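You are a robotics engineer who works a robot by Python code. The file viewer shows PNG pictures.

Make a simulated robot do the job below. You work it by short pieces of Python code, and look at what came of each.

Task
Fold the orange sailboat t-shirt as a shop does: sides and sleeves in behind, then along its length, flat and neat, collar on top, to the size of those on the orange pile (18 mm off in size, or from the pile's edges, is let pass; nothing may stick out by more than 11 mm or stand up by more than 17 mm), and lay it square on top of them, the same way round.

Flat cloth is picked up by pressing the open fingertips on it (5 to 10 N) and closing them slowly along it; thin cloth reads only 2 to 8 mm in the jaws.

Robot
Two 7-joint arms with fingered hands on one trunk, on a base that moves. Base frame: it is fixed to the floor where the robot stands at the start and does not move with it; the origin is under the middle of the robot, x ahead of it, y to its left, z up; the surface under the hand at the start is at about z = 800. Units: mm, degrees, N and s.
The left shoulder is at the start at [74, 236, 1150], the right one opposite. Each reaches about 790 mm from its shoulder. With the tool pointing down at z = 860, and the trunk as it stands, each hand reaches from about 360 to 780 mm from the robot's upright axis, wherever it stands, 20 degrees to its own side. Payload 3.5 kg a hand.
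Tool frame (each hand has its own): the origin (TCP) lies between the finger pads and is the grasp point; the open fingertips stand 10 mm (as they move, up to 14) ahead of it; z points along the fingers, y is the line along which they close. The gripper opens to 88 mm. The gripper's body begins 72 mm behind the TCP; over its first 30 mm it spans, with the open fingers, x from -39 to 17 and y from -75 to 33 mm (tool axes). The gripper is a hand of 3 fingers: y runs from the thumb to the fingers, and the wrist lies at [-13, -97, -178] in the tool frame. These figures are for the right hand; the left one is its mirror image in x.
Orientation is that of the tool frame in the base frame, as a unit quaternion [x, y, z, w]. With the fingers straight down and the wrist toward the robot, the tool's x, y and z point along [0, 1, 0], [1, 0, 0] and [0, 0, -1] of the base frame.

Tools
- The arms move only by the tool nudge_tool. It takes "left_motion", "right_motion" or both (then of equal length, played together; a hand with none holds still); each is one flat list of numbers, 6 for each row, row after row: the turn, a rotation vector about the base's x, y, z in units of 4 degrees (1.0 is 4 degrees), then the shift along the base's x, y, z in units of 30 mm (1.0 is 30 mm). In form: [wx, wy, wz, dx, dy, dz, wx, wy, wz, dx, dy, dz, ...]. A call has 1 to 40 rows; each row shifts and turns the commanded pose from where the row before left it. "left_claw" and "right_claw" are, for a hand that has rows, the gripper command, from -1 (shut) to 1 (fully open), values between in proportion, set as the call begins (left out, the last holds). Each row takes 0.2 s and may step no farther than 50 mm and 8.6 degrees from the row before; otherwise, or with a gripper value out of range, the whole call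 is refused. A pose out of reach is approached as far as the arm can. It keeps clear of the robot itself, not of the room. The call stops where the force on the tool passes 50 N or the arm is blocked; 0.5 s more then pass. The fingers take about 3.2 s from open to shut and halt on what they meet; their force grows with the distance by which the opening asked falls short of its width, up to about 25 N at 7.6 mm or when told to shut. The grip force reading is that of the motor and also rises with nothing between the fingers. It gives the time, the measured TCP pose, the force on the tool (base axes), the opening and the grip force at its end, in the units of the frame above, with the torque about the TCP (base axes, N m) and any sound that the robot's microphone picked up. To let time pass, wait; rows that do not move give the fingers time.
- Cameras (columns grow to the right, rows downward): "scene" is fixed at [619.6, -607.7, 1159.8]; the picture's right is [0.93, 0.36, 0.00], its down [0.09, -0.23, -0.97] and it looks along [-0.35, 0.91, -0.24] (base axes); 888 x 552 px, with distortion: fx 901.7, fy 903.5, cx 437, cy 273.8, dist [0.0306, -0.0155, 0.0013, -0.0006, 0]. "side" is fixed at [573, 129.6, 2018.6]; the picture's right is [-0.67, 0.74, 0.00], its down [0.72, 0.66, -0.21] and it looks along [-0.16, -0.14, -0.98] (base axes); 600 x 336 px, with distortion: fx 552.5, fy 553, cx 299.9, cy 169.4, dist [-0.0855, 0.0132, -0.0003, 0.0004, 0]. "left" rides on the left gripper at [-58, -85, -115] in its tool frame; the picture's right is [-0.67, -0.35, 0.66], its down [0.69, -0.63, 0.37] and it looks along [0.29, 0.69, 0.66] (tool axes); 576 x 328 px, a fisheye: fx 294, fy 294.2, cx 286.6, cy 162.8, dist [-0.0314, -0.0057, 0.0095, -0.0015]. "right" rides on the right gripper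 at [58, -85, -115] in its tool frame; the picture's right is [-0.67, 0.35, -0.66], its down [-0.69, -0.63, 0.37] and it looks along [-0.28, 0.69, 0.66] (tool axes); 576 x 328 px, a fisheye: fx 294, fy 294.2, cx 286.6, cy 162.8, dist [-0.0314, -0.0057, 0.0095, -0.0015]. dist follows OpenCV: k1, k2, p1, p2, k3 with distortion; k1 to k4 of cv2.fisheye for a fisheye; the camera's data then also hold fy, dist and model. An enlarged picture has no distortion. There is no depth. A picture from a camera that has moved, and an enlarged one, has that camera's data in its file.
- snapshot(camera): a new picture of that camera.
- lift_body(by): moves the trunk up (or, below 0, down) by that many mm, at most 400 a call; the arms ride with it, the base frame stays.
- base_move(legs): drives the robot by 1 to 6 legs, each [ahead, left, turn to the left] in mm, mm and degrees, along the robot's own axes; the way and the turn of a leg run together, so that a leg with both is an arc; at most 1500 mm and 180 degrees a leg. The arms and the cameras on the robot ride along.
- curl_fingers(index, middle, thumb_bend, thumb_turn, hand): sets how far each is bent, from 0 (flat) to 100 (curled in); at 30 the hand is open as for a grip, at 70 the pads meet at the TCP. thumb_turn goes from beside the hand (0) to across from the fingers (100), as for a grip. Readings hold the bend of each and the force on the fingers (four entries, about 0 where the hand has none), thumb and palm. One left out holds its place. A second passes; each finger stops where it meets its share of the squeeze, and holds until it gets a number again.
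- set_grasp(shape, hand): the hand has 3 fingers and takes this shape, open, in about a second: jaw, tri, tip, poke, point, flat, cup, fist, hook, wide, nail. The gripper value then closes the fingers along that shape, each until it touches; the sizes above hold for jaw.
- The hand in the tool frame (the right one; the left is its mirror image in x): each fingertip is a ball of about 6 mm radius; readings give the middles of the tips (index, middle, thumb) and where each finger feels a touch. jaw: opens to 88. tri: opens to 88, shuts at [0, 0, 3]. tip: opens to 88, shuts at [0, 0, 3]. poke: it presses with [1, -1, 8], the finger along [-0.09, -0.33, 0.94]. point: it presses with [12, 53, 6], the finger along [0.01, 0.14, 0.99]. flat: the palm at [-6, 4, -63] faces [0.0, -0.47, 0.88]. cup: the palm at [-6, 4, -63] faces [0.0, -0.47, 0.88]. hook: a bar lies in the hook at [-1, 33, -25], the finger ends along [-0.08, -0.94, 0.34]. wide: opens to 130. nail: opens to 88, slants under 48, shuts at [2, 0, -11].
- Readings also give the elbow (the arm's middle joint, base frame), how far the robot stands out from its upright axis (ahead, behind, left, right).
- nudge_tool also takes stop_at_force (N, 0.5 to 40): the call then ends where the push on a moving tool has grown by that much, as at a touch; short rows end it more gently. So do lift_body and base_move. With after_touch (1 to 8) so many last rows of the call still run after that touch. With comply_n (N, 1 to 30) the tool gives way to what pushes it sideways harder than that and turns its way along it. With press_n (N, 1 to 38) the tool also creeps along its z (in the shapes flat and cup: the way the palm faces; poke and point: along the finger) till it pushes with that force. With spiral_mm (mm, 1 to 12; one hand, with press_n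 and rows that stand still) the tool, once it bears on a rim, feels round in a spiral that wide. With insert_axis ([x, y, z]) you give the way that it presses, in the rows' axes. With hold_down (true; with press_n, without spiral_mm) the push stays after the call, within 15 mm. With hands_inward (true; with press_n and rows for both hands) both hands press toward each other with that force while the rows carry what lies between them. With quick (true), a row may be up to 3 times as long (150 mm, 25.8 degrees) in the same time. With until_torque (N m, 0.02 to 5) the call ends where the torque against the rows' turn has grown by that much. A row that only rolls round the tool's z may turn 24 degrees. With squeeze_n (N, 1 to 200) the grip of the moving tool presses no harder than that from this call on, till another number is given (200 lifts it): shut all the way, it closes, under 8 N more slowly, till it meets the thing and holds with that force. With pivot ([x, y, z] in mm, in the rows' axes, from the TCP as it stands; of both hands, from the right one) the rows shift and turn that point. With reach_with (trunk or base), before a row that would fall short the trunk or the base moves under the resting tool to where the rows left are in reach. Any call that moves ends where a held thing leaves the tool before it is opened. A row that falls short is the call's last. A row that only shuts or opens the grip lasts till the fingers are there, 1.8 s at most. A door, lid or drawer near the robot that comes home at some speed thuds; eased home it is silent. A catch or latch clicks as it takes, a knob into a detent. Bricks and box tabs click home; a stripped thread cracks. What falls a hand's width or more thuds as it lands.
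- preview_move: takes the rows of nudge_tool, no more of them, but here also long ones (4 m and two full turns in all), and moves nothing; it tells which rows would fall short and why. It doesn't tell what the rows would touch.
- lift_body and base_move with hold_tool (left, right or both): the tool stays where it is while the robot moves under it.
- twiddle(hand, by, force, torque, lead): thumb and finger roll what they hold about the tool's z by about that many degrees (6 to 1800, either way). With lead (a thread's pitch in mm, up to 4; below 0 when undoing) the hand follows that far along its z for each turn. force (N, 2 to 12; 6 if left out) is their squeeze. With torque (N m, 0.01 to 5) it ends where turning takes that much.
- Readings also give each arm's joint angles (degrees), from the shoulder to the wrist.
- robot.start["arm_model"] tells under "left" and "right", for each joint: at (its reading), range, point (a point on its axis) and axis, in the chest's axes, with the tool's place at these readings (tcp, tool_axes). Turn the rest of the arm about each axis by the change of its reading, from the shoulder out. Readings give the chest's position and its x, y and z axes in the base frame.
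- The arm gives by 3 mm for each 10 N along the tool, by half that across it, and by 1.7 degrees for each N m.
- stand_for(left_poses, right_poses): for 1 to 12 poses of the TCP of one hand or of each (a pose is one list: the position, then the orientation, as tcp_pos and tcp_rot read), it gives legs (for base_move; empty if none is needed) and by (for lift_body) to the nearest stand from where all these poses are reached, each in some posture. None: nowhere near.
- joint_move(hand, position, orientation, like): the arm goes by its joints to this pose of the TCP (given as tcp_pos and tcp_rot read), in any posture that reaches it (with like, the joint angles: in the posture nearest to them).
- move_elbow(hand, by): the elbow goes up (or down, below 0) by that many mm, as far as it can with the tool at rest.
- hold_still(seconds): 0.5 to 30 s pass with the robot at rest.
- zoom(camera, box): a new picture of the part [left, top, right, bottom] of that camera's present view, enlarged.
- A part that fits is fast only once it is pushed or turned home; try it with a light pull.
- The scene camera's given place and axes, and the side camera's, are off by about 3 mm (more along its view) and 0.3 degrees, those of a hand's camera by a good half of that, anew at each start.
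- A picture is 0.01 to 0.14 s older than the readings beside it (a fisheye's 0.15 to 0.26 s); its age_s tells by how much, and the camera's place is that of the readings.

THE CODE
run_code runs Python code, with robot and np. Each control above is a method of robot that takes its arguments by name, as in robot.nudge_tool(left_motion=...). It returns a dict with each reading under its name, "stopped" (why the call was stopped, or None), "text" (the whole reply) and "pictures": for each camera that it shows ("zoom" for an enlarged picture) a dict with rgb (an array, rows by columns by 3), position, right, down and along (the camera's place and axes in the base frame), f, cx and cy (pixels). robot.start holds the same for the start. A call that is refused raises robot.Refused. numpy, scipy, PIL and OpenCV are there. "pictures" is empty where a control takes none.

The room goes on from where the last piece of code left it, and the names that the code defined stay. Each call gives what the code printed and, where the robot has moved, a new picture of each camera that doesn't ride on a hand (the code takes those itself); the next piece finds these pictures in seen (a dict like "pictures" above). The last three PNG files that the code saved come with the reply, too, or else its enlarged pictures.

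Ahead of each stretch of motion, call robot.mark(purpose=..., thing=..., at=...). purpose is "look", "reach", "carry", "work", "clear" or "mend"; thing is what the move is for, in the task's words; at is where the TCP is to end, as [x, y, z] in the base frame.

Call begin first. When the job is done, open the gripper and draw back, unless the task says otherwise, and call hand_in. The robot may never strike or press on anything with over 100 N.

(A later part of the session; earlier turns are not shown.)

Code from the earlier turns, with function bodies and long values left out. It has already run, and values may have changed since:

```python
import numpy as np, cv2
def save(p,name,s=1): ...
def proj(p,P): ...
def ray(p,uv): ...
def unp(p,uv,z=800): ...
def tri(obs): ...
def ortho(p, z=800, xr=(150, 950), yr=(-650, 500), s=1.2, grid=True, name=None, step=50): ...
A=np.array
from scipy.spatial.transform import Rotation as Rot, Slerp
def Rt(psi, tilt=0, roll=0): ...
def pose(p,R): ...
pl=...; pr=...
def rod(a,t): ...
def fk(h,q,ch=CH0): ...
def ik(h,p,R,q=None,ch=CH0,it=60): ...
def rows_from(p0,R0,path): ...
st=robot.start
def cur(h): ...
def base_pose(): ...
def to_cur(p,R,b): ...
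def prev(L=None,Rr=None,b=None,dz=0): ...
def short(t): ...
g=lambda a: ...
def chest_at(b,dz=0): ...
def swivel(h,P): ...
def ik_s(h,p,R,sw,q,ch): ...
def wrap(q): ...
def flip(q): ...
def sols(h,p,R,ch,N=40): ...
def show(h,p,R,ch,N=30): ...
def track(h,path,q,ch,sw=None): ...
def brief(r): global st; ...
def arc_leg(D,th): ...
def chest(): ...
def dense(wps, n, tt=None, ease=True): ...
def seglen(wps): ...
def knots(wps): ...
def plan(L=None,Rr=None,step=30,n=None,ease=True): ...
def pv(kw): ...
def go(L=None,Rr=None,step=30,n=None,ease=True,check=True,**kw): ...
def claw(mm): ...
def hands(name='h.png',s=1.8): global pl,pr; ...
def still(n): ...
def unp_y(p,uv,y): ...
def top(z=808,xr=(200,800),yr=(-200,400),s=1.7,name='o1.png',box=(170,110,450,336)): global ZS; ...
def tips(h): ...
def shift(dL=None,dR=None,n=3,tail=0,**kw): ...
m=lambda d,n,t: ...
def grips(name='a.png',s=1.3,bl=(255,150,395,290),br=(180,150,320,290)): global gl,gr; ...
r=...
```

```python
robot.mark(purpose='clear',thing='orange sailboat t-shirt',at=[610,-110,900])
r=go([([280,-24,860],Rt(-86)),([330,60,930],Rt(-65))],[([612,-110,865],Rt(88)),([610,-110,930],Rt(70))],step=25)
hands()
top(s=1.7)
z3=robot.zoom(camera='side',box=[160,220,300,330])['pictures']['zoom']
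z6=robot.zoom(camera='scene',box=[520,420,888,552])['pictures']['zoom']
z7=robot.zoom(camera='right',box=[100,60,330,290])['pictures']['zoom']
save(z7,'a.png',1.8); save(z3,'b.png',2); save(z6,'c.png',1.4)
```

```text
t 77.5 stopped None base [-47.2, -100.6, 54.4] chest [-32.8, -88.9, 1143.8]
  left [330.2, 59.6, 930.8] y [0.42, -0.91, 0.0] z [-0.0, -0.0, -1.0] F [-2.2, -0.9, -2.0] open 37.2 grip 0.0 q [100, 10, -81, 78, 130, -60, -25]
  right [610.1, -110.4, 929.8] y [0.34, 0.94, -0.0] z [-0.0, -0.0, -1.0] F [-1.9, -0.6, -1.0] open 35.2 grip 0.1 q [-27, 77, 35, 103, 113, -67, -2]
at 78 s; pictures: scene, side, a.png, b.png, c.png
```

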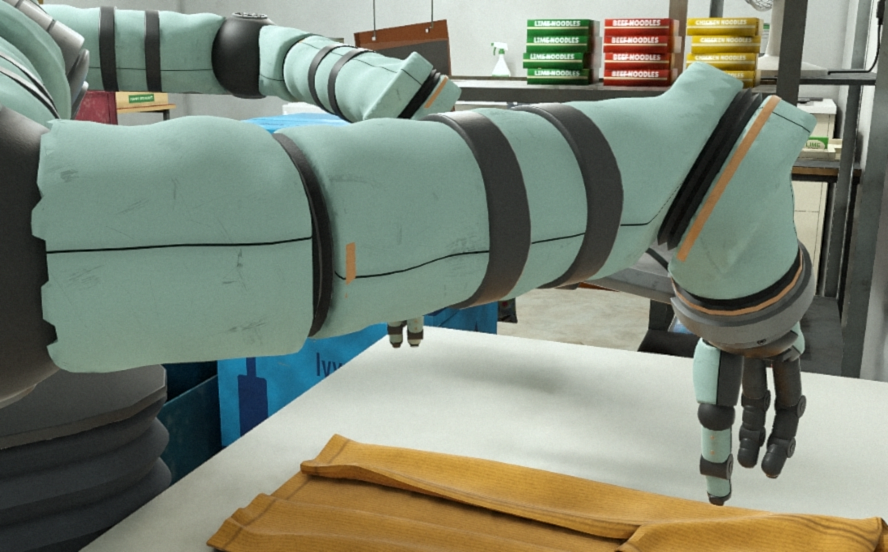

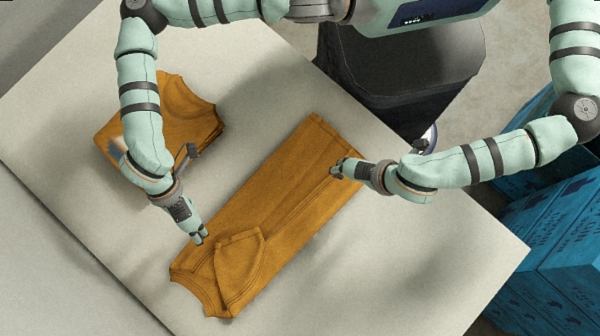

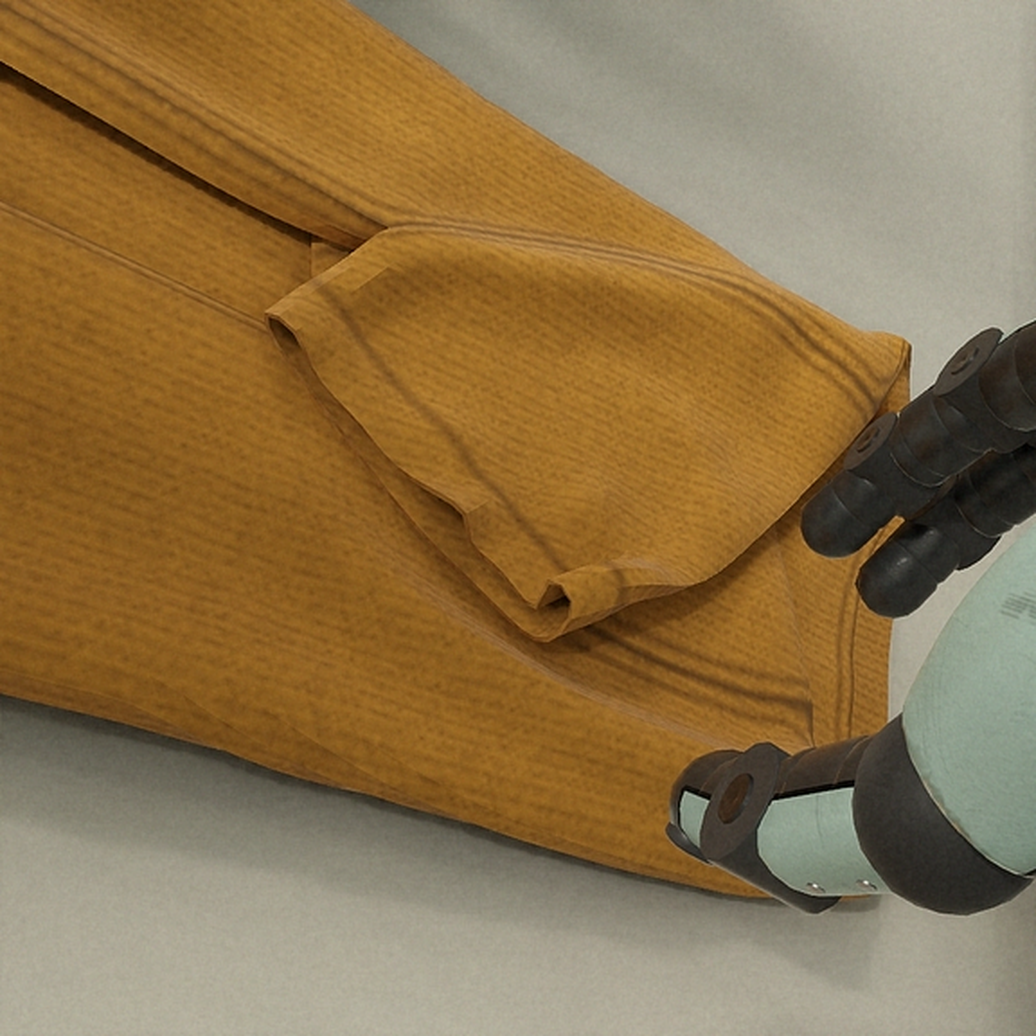

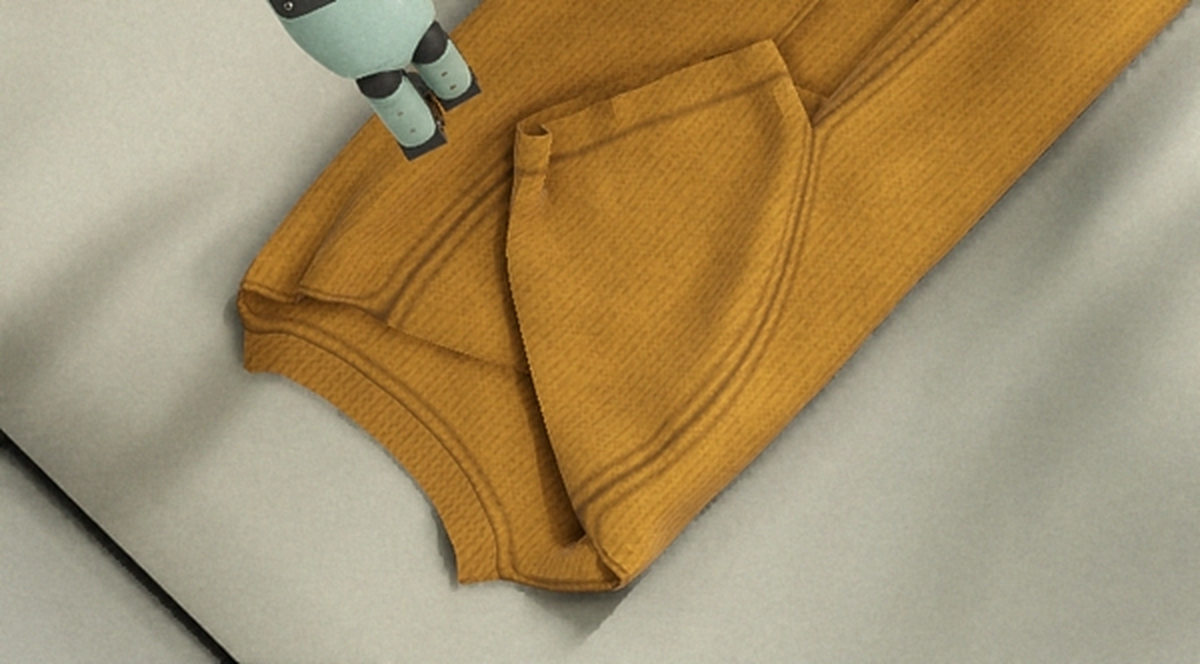

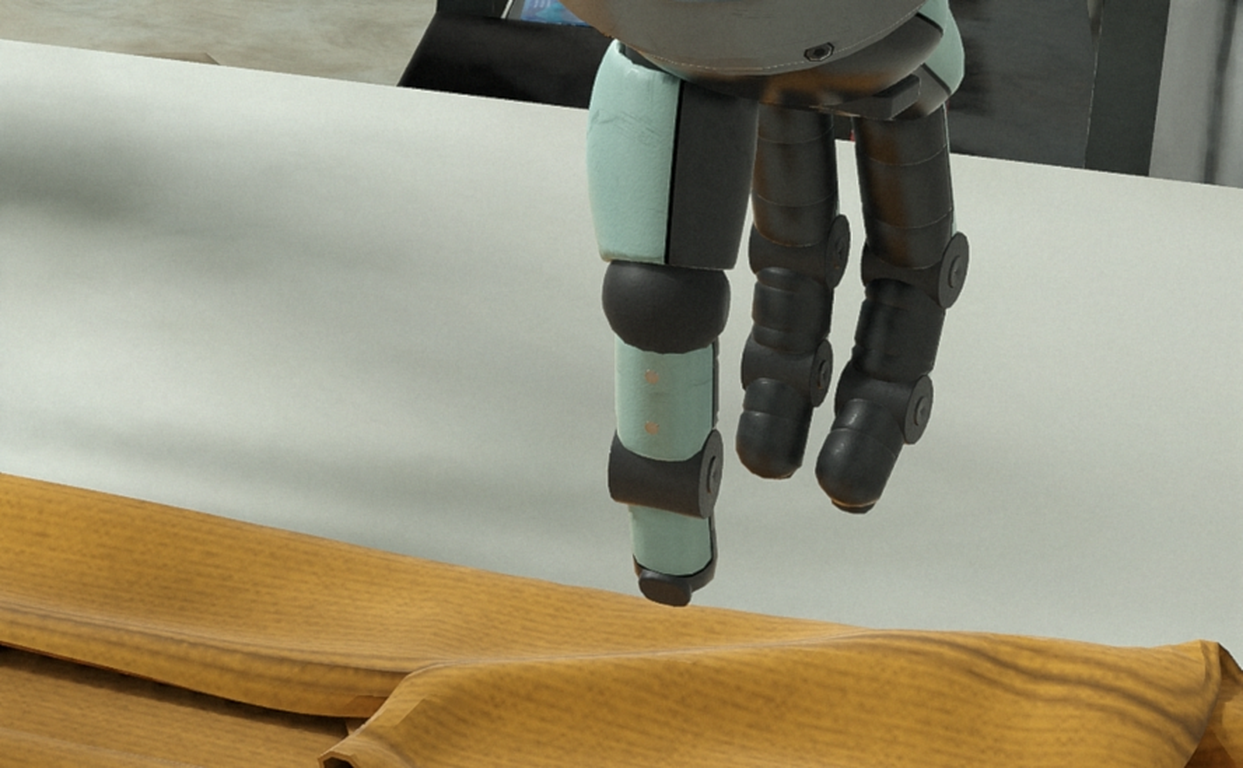

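```python
print('corner',tri([(z7,A([905,340])/1.8),(z3,A([620,588])/2),(z6,A([1215,645])/1.4)]))
print('armpit',tri([(z7,A([390,228])/1.8),(z3,A([812,125])/2),(z6,A([410,672])/1.4)]))
print('cuff corner',tri([(z7,A([268,315])/1.8),(z3,A([772,40])/2),(z6,A([320,760])/1.4)]))
print('tip',tri([(z7,A([555,590])/1.8),(z3,A([535,128])/2)]))
for uv in ([600,650],[750,638],[880,632],[1000,640],[1100,668]):
    print(uv,[unp_y(z6,[A(uv)/1.4],y)[0].round(0).tolist() for y in (25,40)])
print('bag',[unp_y(robot.start['pictures']['scene'],[[115,255]],y)[0].round(0).tolist() for y in (350,450,550)])
ortho(z3,z=825,xr=(520,780),yr=(-150,110),s=3.5,step=20,name='o1.png')
```

```text
corner (array([707.9,  67.2, 827.9]), [np.float64(2.0108309928881773), np.float64(4.464230287488996), np.float64(2.6359296844911415)])
armpit (array([545.6,   5.1, 821.6]), [np.float64(0.7857261607275292), np.float64(2.6028533286290836), np.float64(1.9020457874910803)])
cuff corner (array([532.3, -28. , 815.7]), [np.float64(1.3921176140499092), np.float64(2.8952972189152804), np.float64(1.8670810677046739)])
tip (array([614.1, -67.5, 819.8]), [np.float64(2.8374436169279305), np.float64(2.8374436169277164)])
[600, 650] [[581.0, 25.0, 824.0], [580.0, 40.0, 816.0]]
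[750, 638] [[612.0, 25.0, 833.0], [612.0, 40.0, 826.0]]
[880, 632] [[637.0, 25.0, 840.0], [638.0, 40.0, 832.0]]
[1000, 640] [[660.0, 25.0, 842.0], [661.0, 40.0, 835.0]]
[1100, 668] [[680.0, 25.0, 840.0], [681.0, 40.0, 832.0]]
bag [[-216.0, 350.0, 889.0], [-303.0, 450.0, 861.0], [-390.0, 550.0, 833.0]]
at 78 s; pictures: o1.png
```

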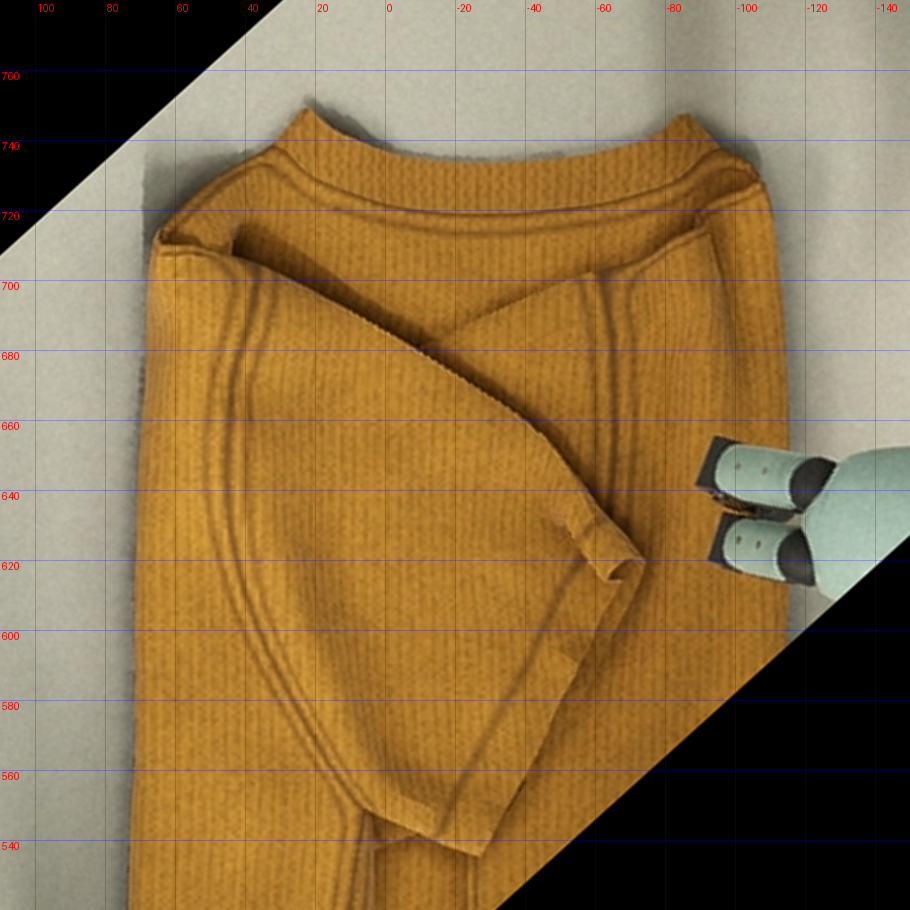

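```python
def legs_to(x,y,th,then=None):
    b=base_pose(); D=Rot.from_euler('z',-b[2],degrees=True).apply([x-b[0],y-b[1],0])
    return arc_leg(D,th-b[2])
robot.mark(purpose='reach',thing='orange sailboat t-shirt, shoulder corners',at=[683,-92,812])
lg=[legs_to(-46,-24,0),[36,0,0]]; print(lg)
r=brief(robot.base_move(legs=lg,hold_tool='both'))
print(st['left_elbow'],st['right_elbow'])
```

```text
[[37.47275260774232, 70.18756867114739, -54.4], [36, 0, 0]]
t 87.3 stopped None base [-5.2, -23.7, -0.8] chest [10.1, -24.6, 1143.1]
  left [328.6, 60.6, 930.3] y [0.42, -0.91, 0.01] z [-0.0, -0.01, -1.0] F [0.5, 1.7, -0.5] open 37.2 grip 0.0 q [97, 72, -97, 144, 68, -44, 55]
  right [609.0, -109.0, 930.2] y [0.34, 0.94, -0.0] z [-0.01, -0.0, -1.0] F [-0.2, 0.2, -0.6] open 35.2 grip 0.1 q [72, 32, -38, 66, 106, -88, -10]
[277.0, 421.0, 1215.0] [340.0, -345.0, 1056.0]
at 87 s; pictures: scene, side
```

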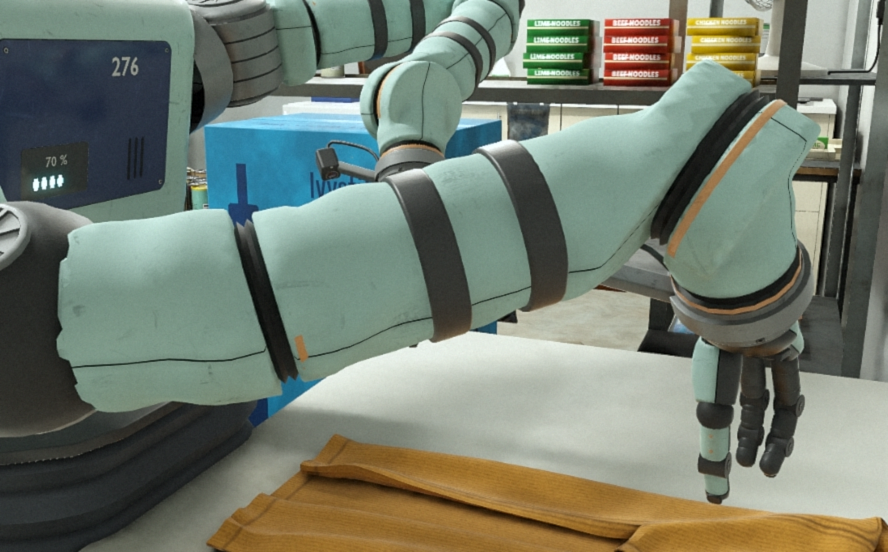

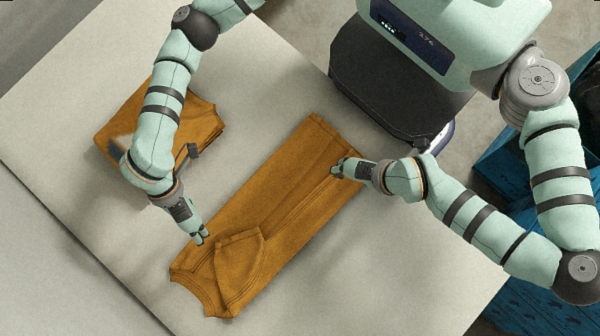

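```python
Ls=[([470,10,880],Rt(-30)),([535,8,828],Rt(-8)),([565,20,822],Rt(-2)),([600,34,821],Rt(-4)),([640,43,821],Rt(-10)),([672,45,822],Rt(-16)),([682,45,824],Rt(-18))]
Rs=[([620,-125,925],Rt(55)),([635,-135,915],Rt(42)),([650,-135,900],Rt(32)),([665,-125,880],Rt(25)),([678,-110,860],Rt(20)),([683,-98,845],Rt(18)),([684,-94,835],Rt(18))]
print(pv(plan(Ls,Rs,n=30)))
L3=[([682,45,811],Rt(-18)),([672,45,880],Rt(-18,8)),([620,45,960],Rt(-18,18)),([550,45,985],Rt(-18,25))]
R3=[([684,-94,811],Rt(18)),([674,-94,880],Rt(18,8)),([622,-94,960],Rt(18,18)),([552,-94,985],Rt(18,25))]
print(short(prev(Ls+L3,Rs+R3)))
for back in (120,160):
    L4=[([430+back,45,975],Rt(-18,28)),([350+back,45,910],Rt(-18,30)),([298+back,45,842],Rt(-18,30))]
    R4=[([432+back,-94,975],Rt(18,28)),([352+back,-94,910],Rt(18,30)),([300+back,-94,842],Rt(18,30))]
    print(back,short(prev(Ls+L3+L4,Rs+R3+R4)))
```

```text
every row is in reach
every row is in reach
120 every row is in reach
160 every row is in reach
at 87 s; pictures: scene, side
```

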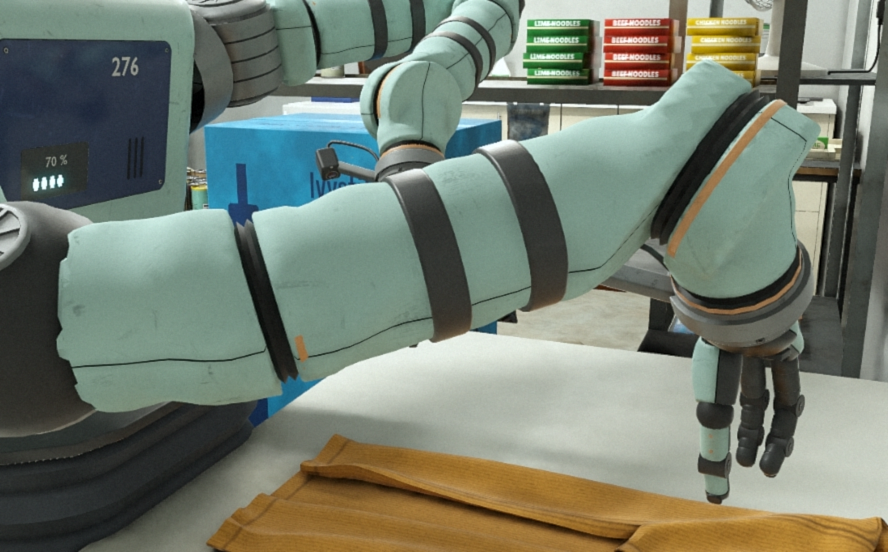

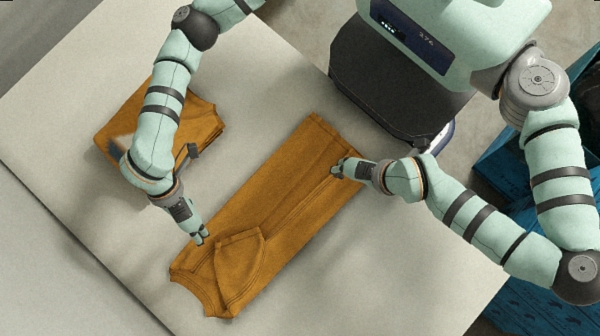

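```python
Ls[1]=([538,17,830],Rt(-8)); Ls[2]=([567,25,823],Rt(-2)); Ls[3]=([600,35,822],Rt(-4))
r=go(Ls[:2],Rs[:2],step=26,left_claw=claw(28),right_claw=claw(28))
robot.mark(purpose='work',thing='orange sailboat t-shirt: smooth the second fold at the shoulder',at=[680,45,822])
r=go(Ls[2:6]+[([680,45,822],Rt(-18))],Rs[2:],step=10)
print(tips('left'),tips('right'))
hands(); top(s=1.7)
z6=robot.zoom(camera='scene',box=[560,420,888,552])['pictures']['zoom']; save(z6,'c.png',1.4)
```

```text
t 90.7 stopped None base [-5.2, -23.7, -0.8] chest [10.8, -25.3, 1142.7]
  left [537.6, 15.1, 829.8] y [0.99, -0.14, -0.0] z [-0.0, 0.0, -1.0] F [-0.7, 1.9, 0.1] open 27.2 grip 0.1 q [88, 39, -93, 98, 62, -72, 109]
  right [634.5, -136.5, 914.0] y [0.74, 0.67, 0.0] z [0.0, -0.0, -1.0] F [-1.5, 1.3, 1.0] open 28.0 grip 0.1 q [68, 36, -41, 72, 86, -77, 18]
t 95.1 stopped None base [-5.2, -23.7, -0.8] chest [10.7, -24.9, 1143.8]
  left [680.7, 45.8, 821.4] y [0.95, -0.31, 0.0] z [0.0, -0.0, -1.0] F [-2.5, -0.1, -1.3] open 28.4 grip 0.0 q [85, 28, -88, 52, 82, -44, 48]
  right [683.8, -94.1, 835.5] y [0.95, 0.31, -0.0] z [-0.0, -0.0, -1.0] F [-0.4, -0.8, -0.1] open 28.0 grip 0.1 q [72, 20, -48, 49, 62, -64, 38]
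[[698.3, 35.1, 818.5], [702.1, 48.1, 818.7], [660.3, 52.5, 819.6]] [[701.0, -83.3, 831.8], [705.4, -96.1, 832.8], [663.7, -99.7, 832.8]]
at 95 s; pictures: scene, side, h.png, o1.png, c.png
```

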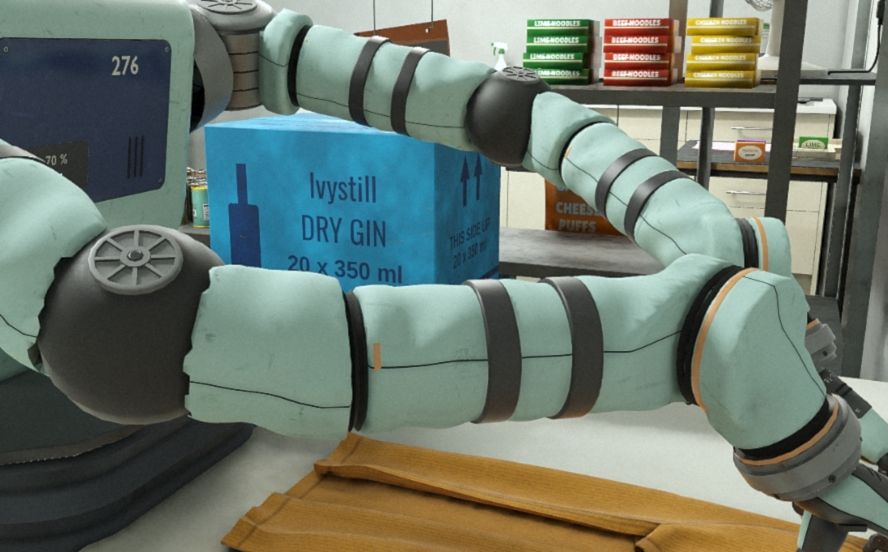

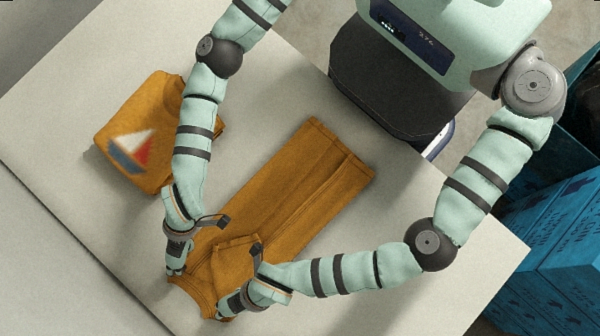

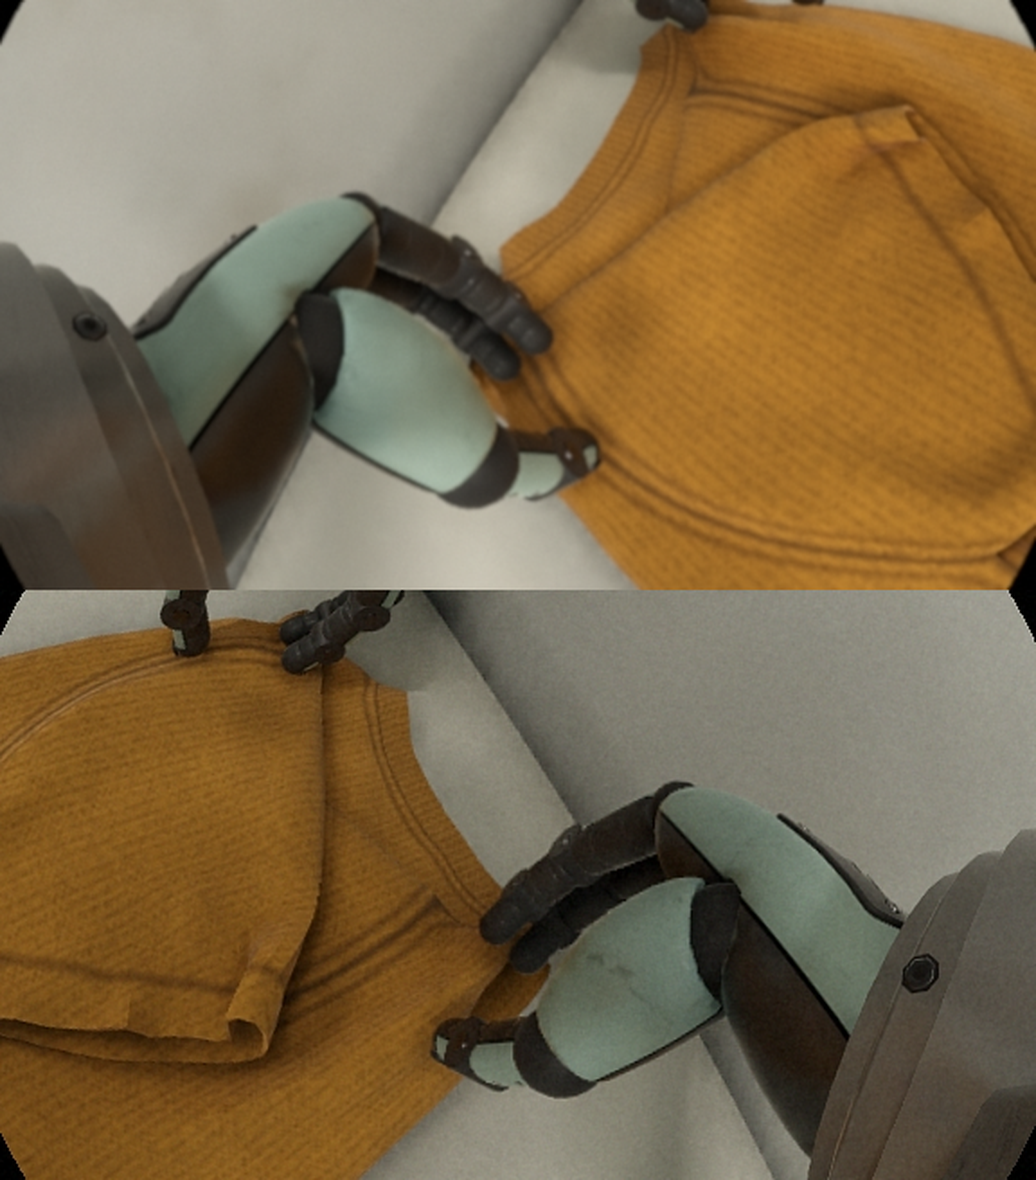

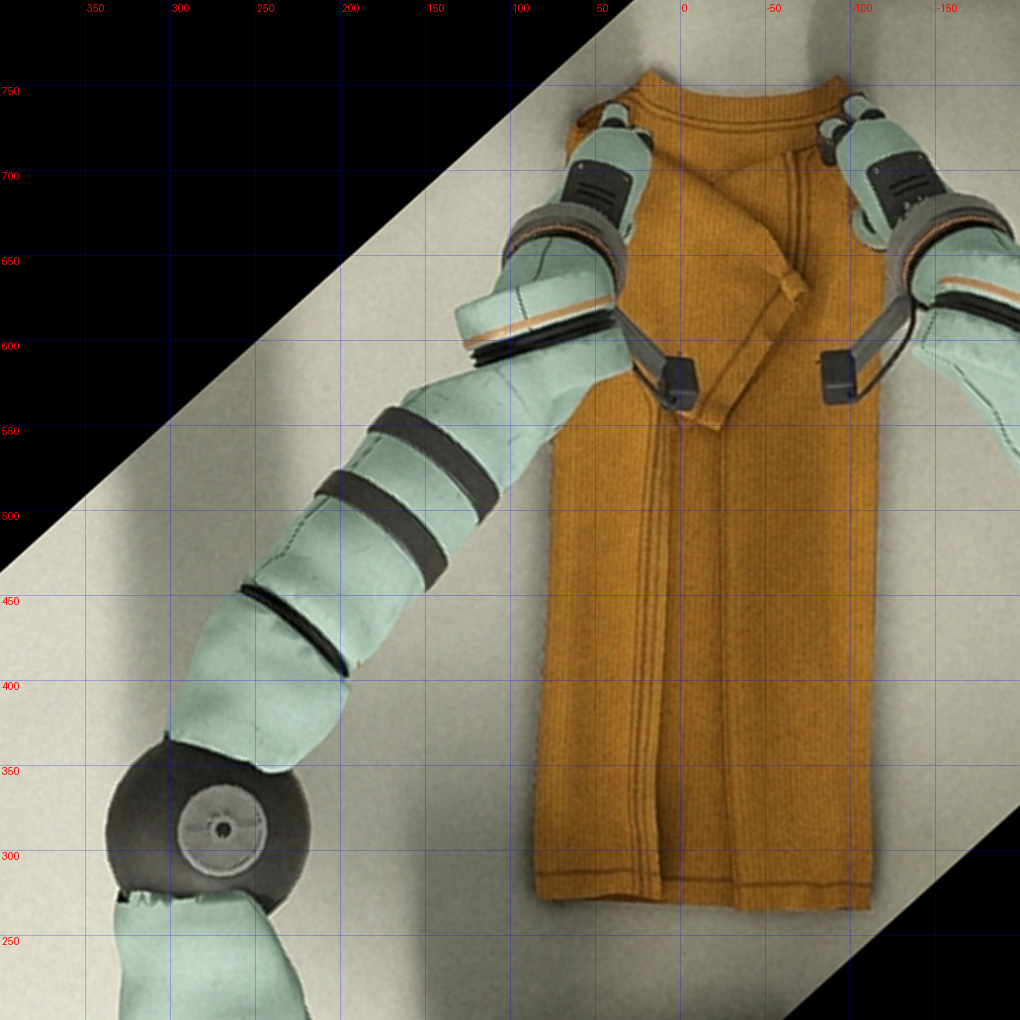

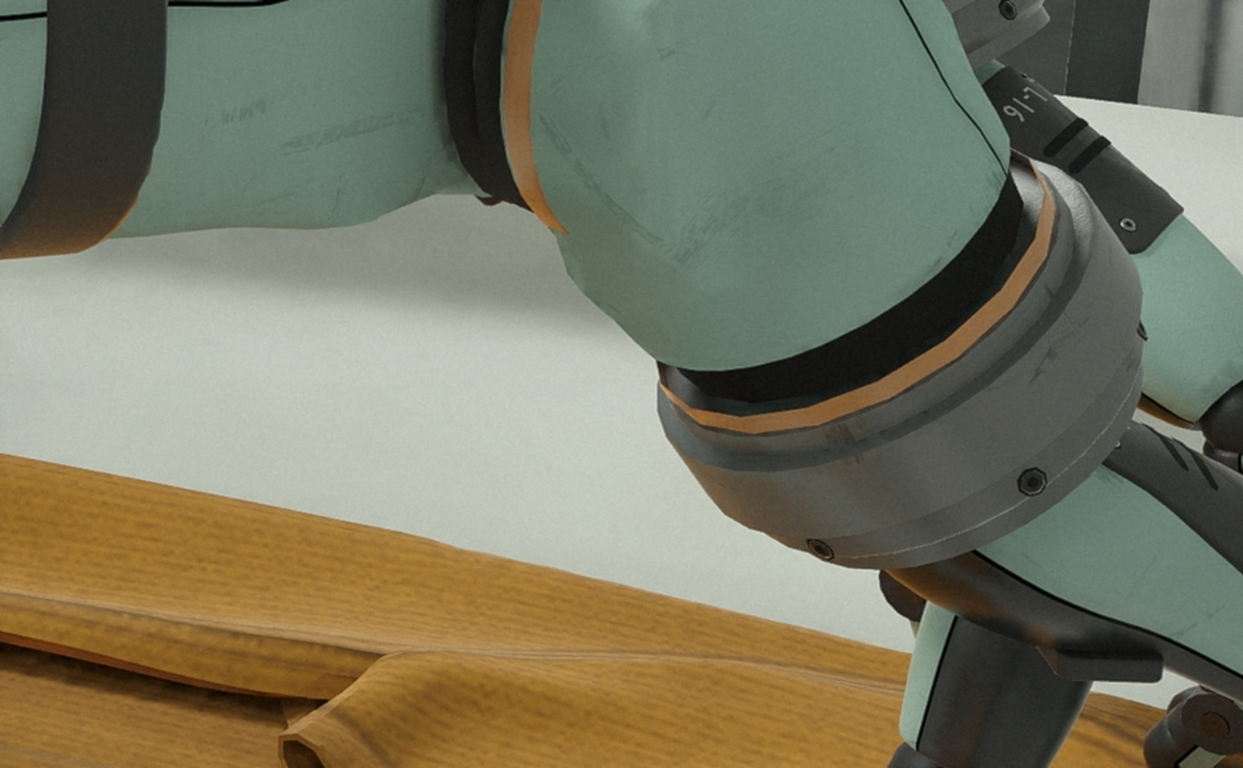

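```python
a=ortho(pl,z=812,xr=(600,780),yr=(-135,95),s=3.2,step=20); b=ortho(pr,z=812,xr=(600,780),yr=(-135,95),s=3.2,step=20)
save(np.hstack([a,b]),'o2.png')
z4=robot.zoom(camera='side',box=[270,100,390,200])['pictures']['zoom']
ortho(z4,z=808,xr=(230,380),yr=(-135,105),s=4,step=20,name='o1.png')
```

```text
at 95 s; pictures: o2.png, o1.png
```

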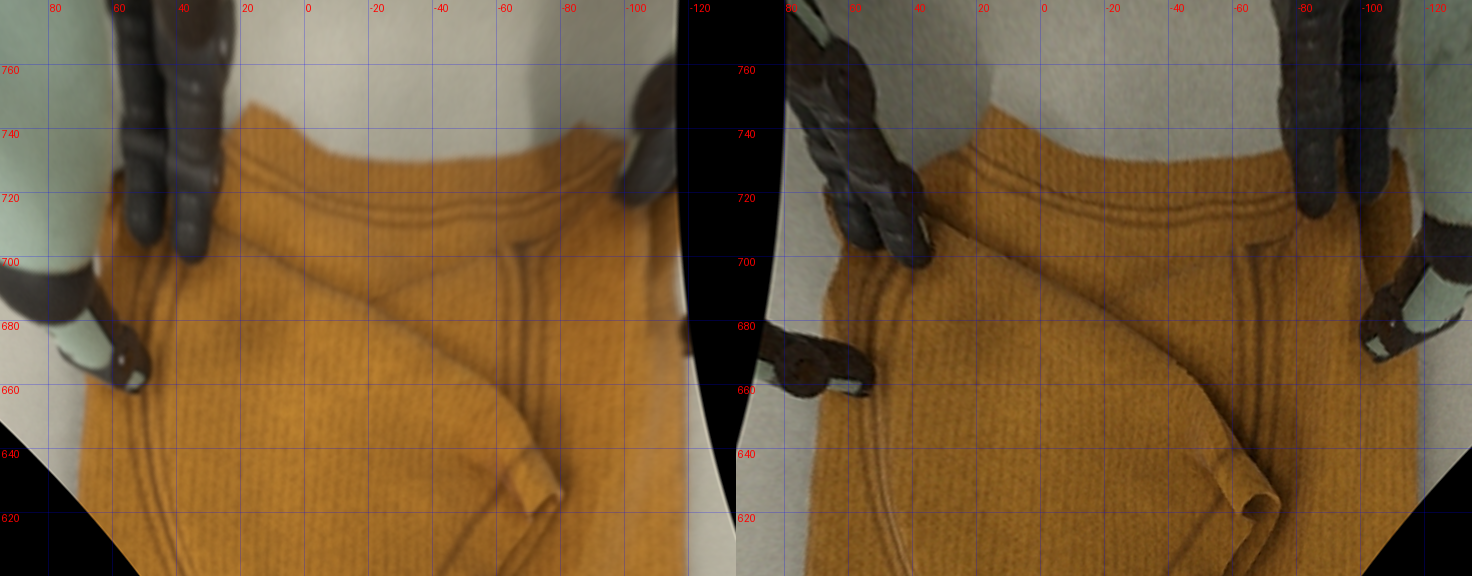

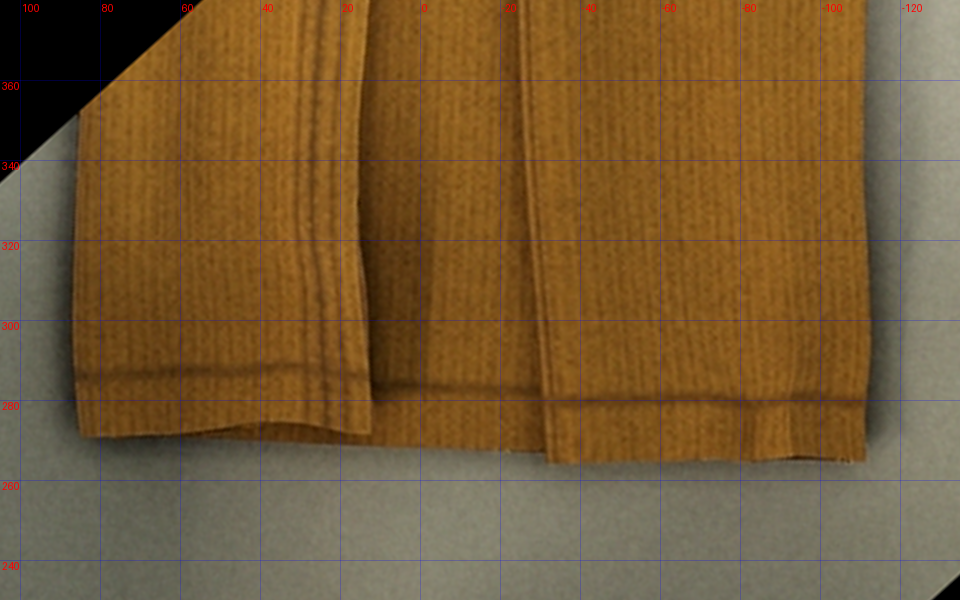

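```python
robot.mark(purpose='reach',thing='orange sailboat t-shirt, shoulder corners',at=[684,-94,811])
r=go([([684,45,818],Rt(-18)),([684,45,810.5],Rt(-18))],[([685,-94,822],Rt(18)),([685,-94,809.5],Rt(18))],n=6,check=False)
print(tips('left'),tips('right'))
r=brief(robot.nudge_tool(left_motion=m([-11,3,0],5,4),right_motion=m([-11,-3,0],5,4),press_n=7,left_claw=-1,right_claw=-1))
print(tips('left'),tips('right'))
hands(); grips()
```

```text
t 96.9 stopped None base [-5.2, -23.7, -0.8] chest [8.0, -24.8, 1144.1]
  left [683.0, 44.3, 814.1] y [0.95, -0.31, 0.01] z [0.01, -0.0, -1.0] F [-1.0, 2.5, 8.4] open 28.4 grip 0.0 q [84, 26, -87, 48, 83, -43, 45]
  right [684.9, -93.8, 813.0] y [0.95, 0.31, 0.01] z [0.01, 0.0, -1.0] F [-1.0, 0.5, 9.9] open 28.4 grip 0.0 q [72, 18, -48, 44, 60, -58, 35]
[[700.6, 33.5, 811.2], [704.6, 47.3, 811.0], [665.1, 51.3, 812.1]] [[702.1, -83.0, 809.5], [706.5, -96.2, 810.4], [664.8, -100.2, 810.8]]
t 99.3 stopped None base [-5.2, -23.7, -0.8] chest [9.0, -24.7, 1143.8]
  left [672.3, 47.4, 814.9] y [0.95, -0.31, 0.0] z [0.0, -0.0, -1.0] F [-1.0, 0.3, 4.3] open 0.0 grip 24.6 q [84, 30, -88, 54, 79, -43, 51]
  right [673.4, -96.2, 814.0] y [0.95, 0.31, 0.01] z [0.01, 0.0, -1.0] F [0.0, 1.6, 6.4] open 0.0 grip 24.8 q [69, 20, -48, 51, 59, -61, 39]
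[[671.4, 41.1, 811.1], [676.3, 56.0, 811.3], [669.9, 49.6, 811.9]] [[675.7, -89.6, 810.4], [678.4, -104.8, 812.4], [667.1, -98.4, 810.8]]
at 100 s; pictures: scene, side, h.png, a.png
```

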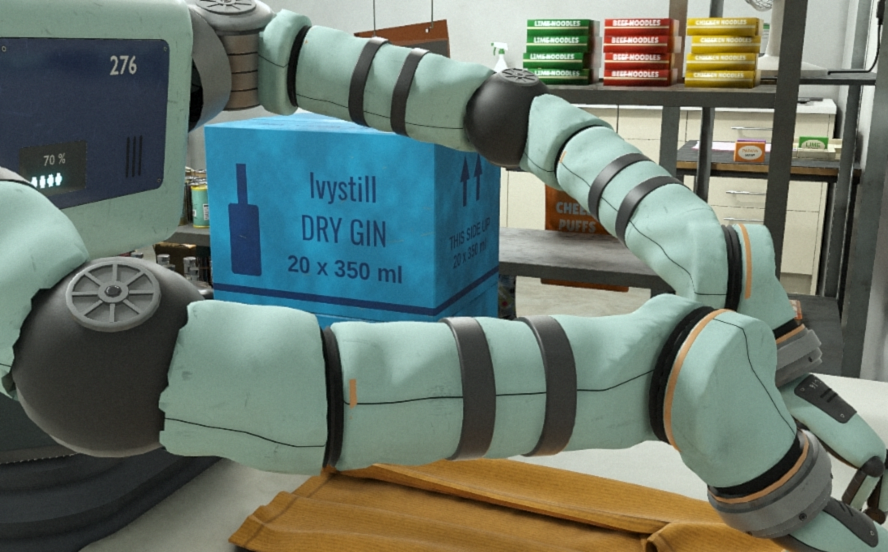

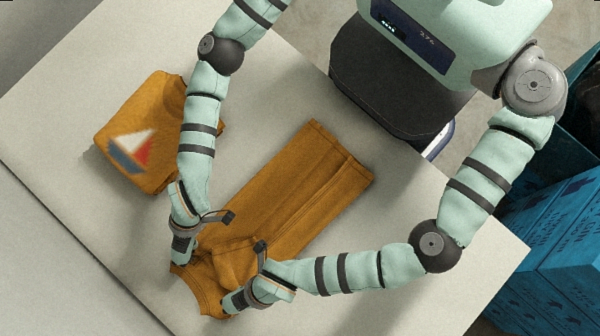

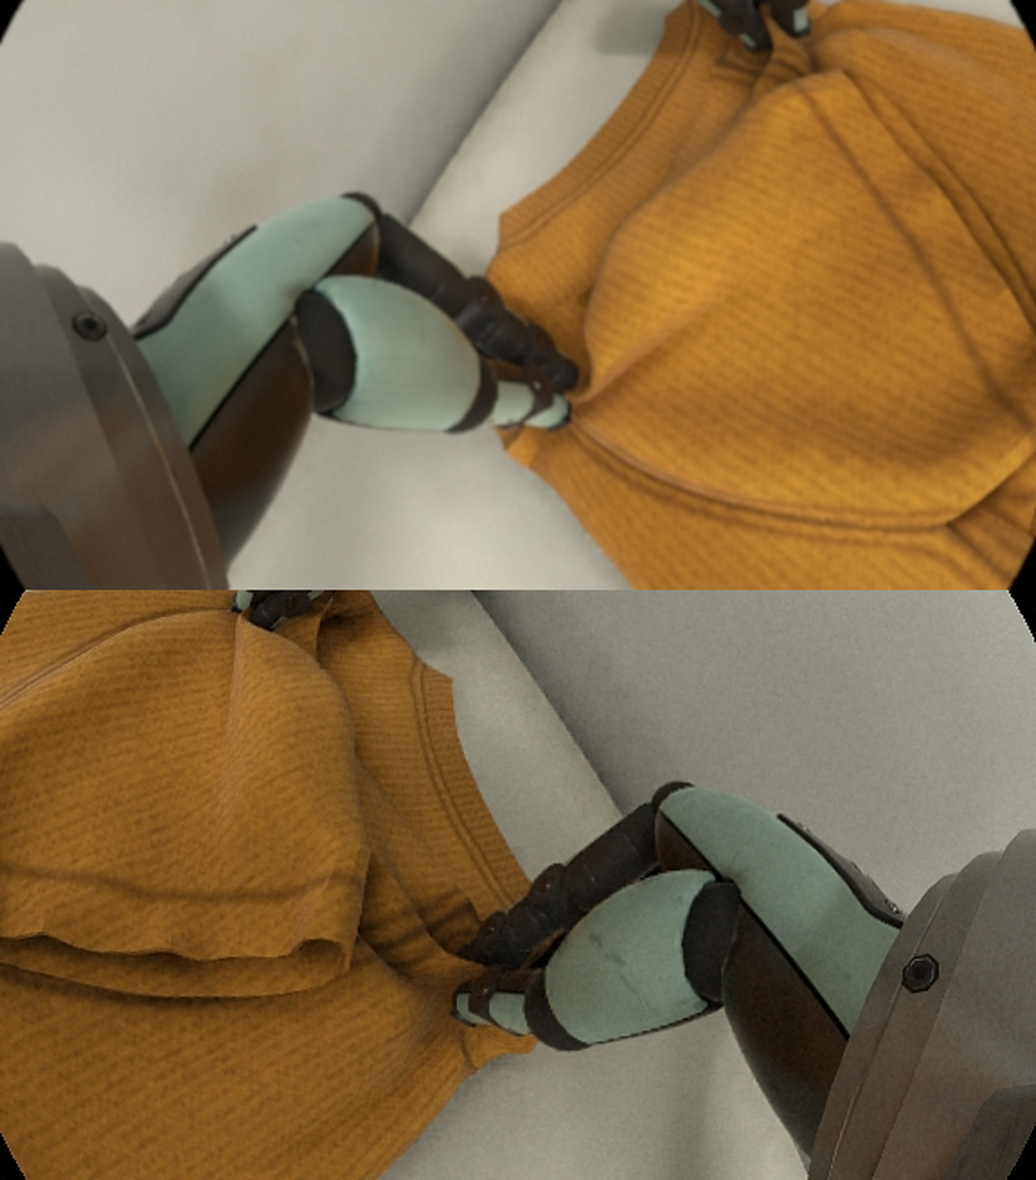

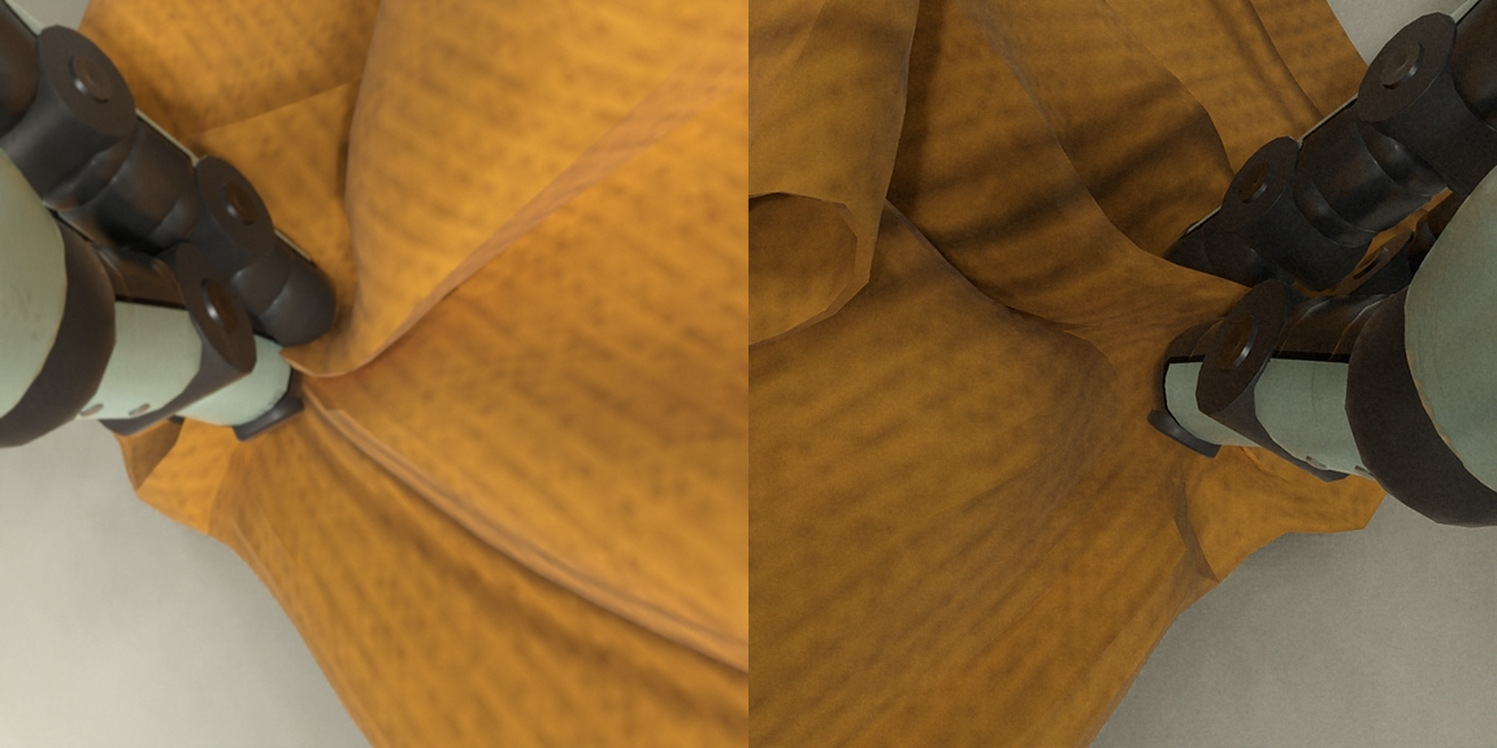

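```python
robot.mark(purpose='work',thing='orange sailboat t-shirt: fold the collar end over to the hem',at=[315,-84,842])
r=go([([671,47,835],Rt(-18,2)),([664,47.5,870],Rt(-18,6))],[([672,-96,835],Rt(18,2)),([665,-95.5,870],Rt(18,6))],step=8)
print(tips('left'),tips('right'))
hands(); grips()
```

```text
t 102.1 stopped None base [-5.2, -23.7, -0.8] chest [10.5, -24.9, 1143.8]
  left [663.5, 47.9, 868.2] y [0.95, -0.3, 0.1] z [0.09, -0.03, -1.0] F [0.2, 1.2, 0.0] open 0.0 grip 25.0 q [87, 38, -87, 71, 69, -47, 66]
  right [664.7, -96.4, 868.6] y [0.95, 0.3, 0.1] z [0.09, 0.03, -1.0] F [-0.7, 0.7, 0.2] open 0.0 grip 25.5 q [67, 27, -46, 68, 57, -68, 49]
[[662.4, 43.2, 865.5], [668.5, 56.0, 863.5], [661.8, 51.6, 865.2]] [[667.3, -89.7, 865.4], [667.3, -105.8, 867.1], [658.8, -98.0, 865.0]]
at 102 s; pictures: scene, side, h.png, a.png
```

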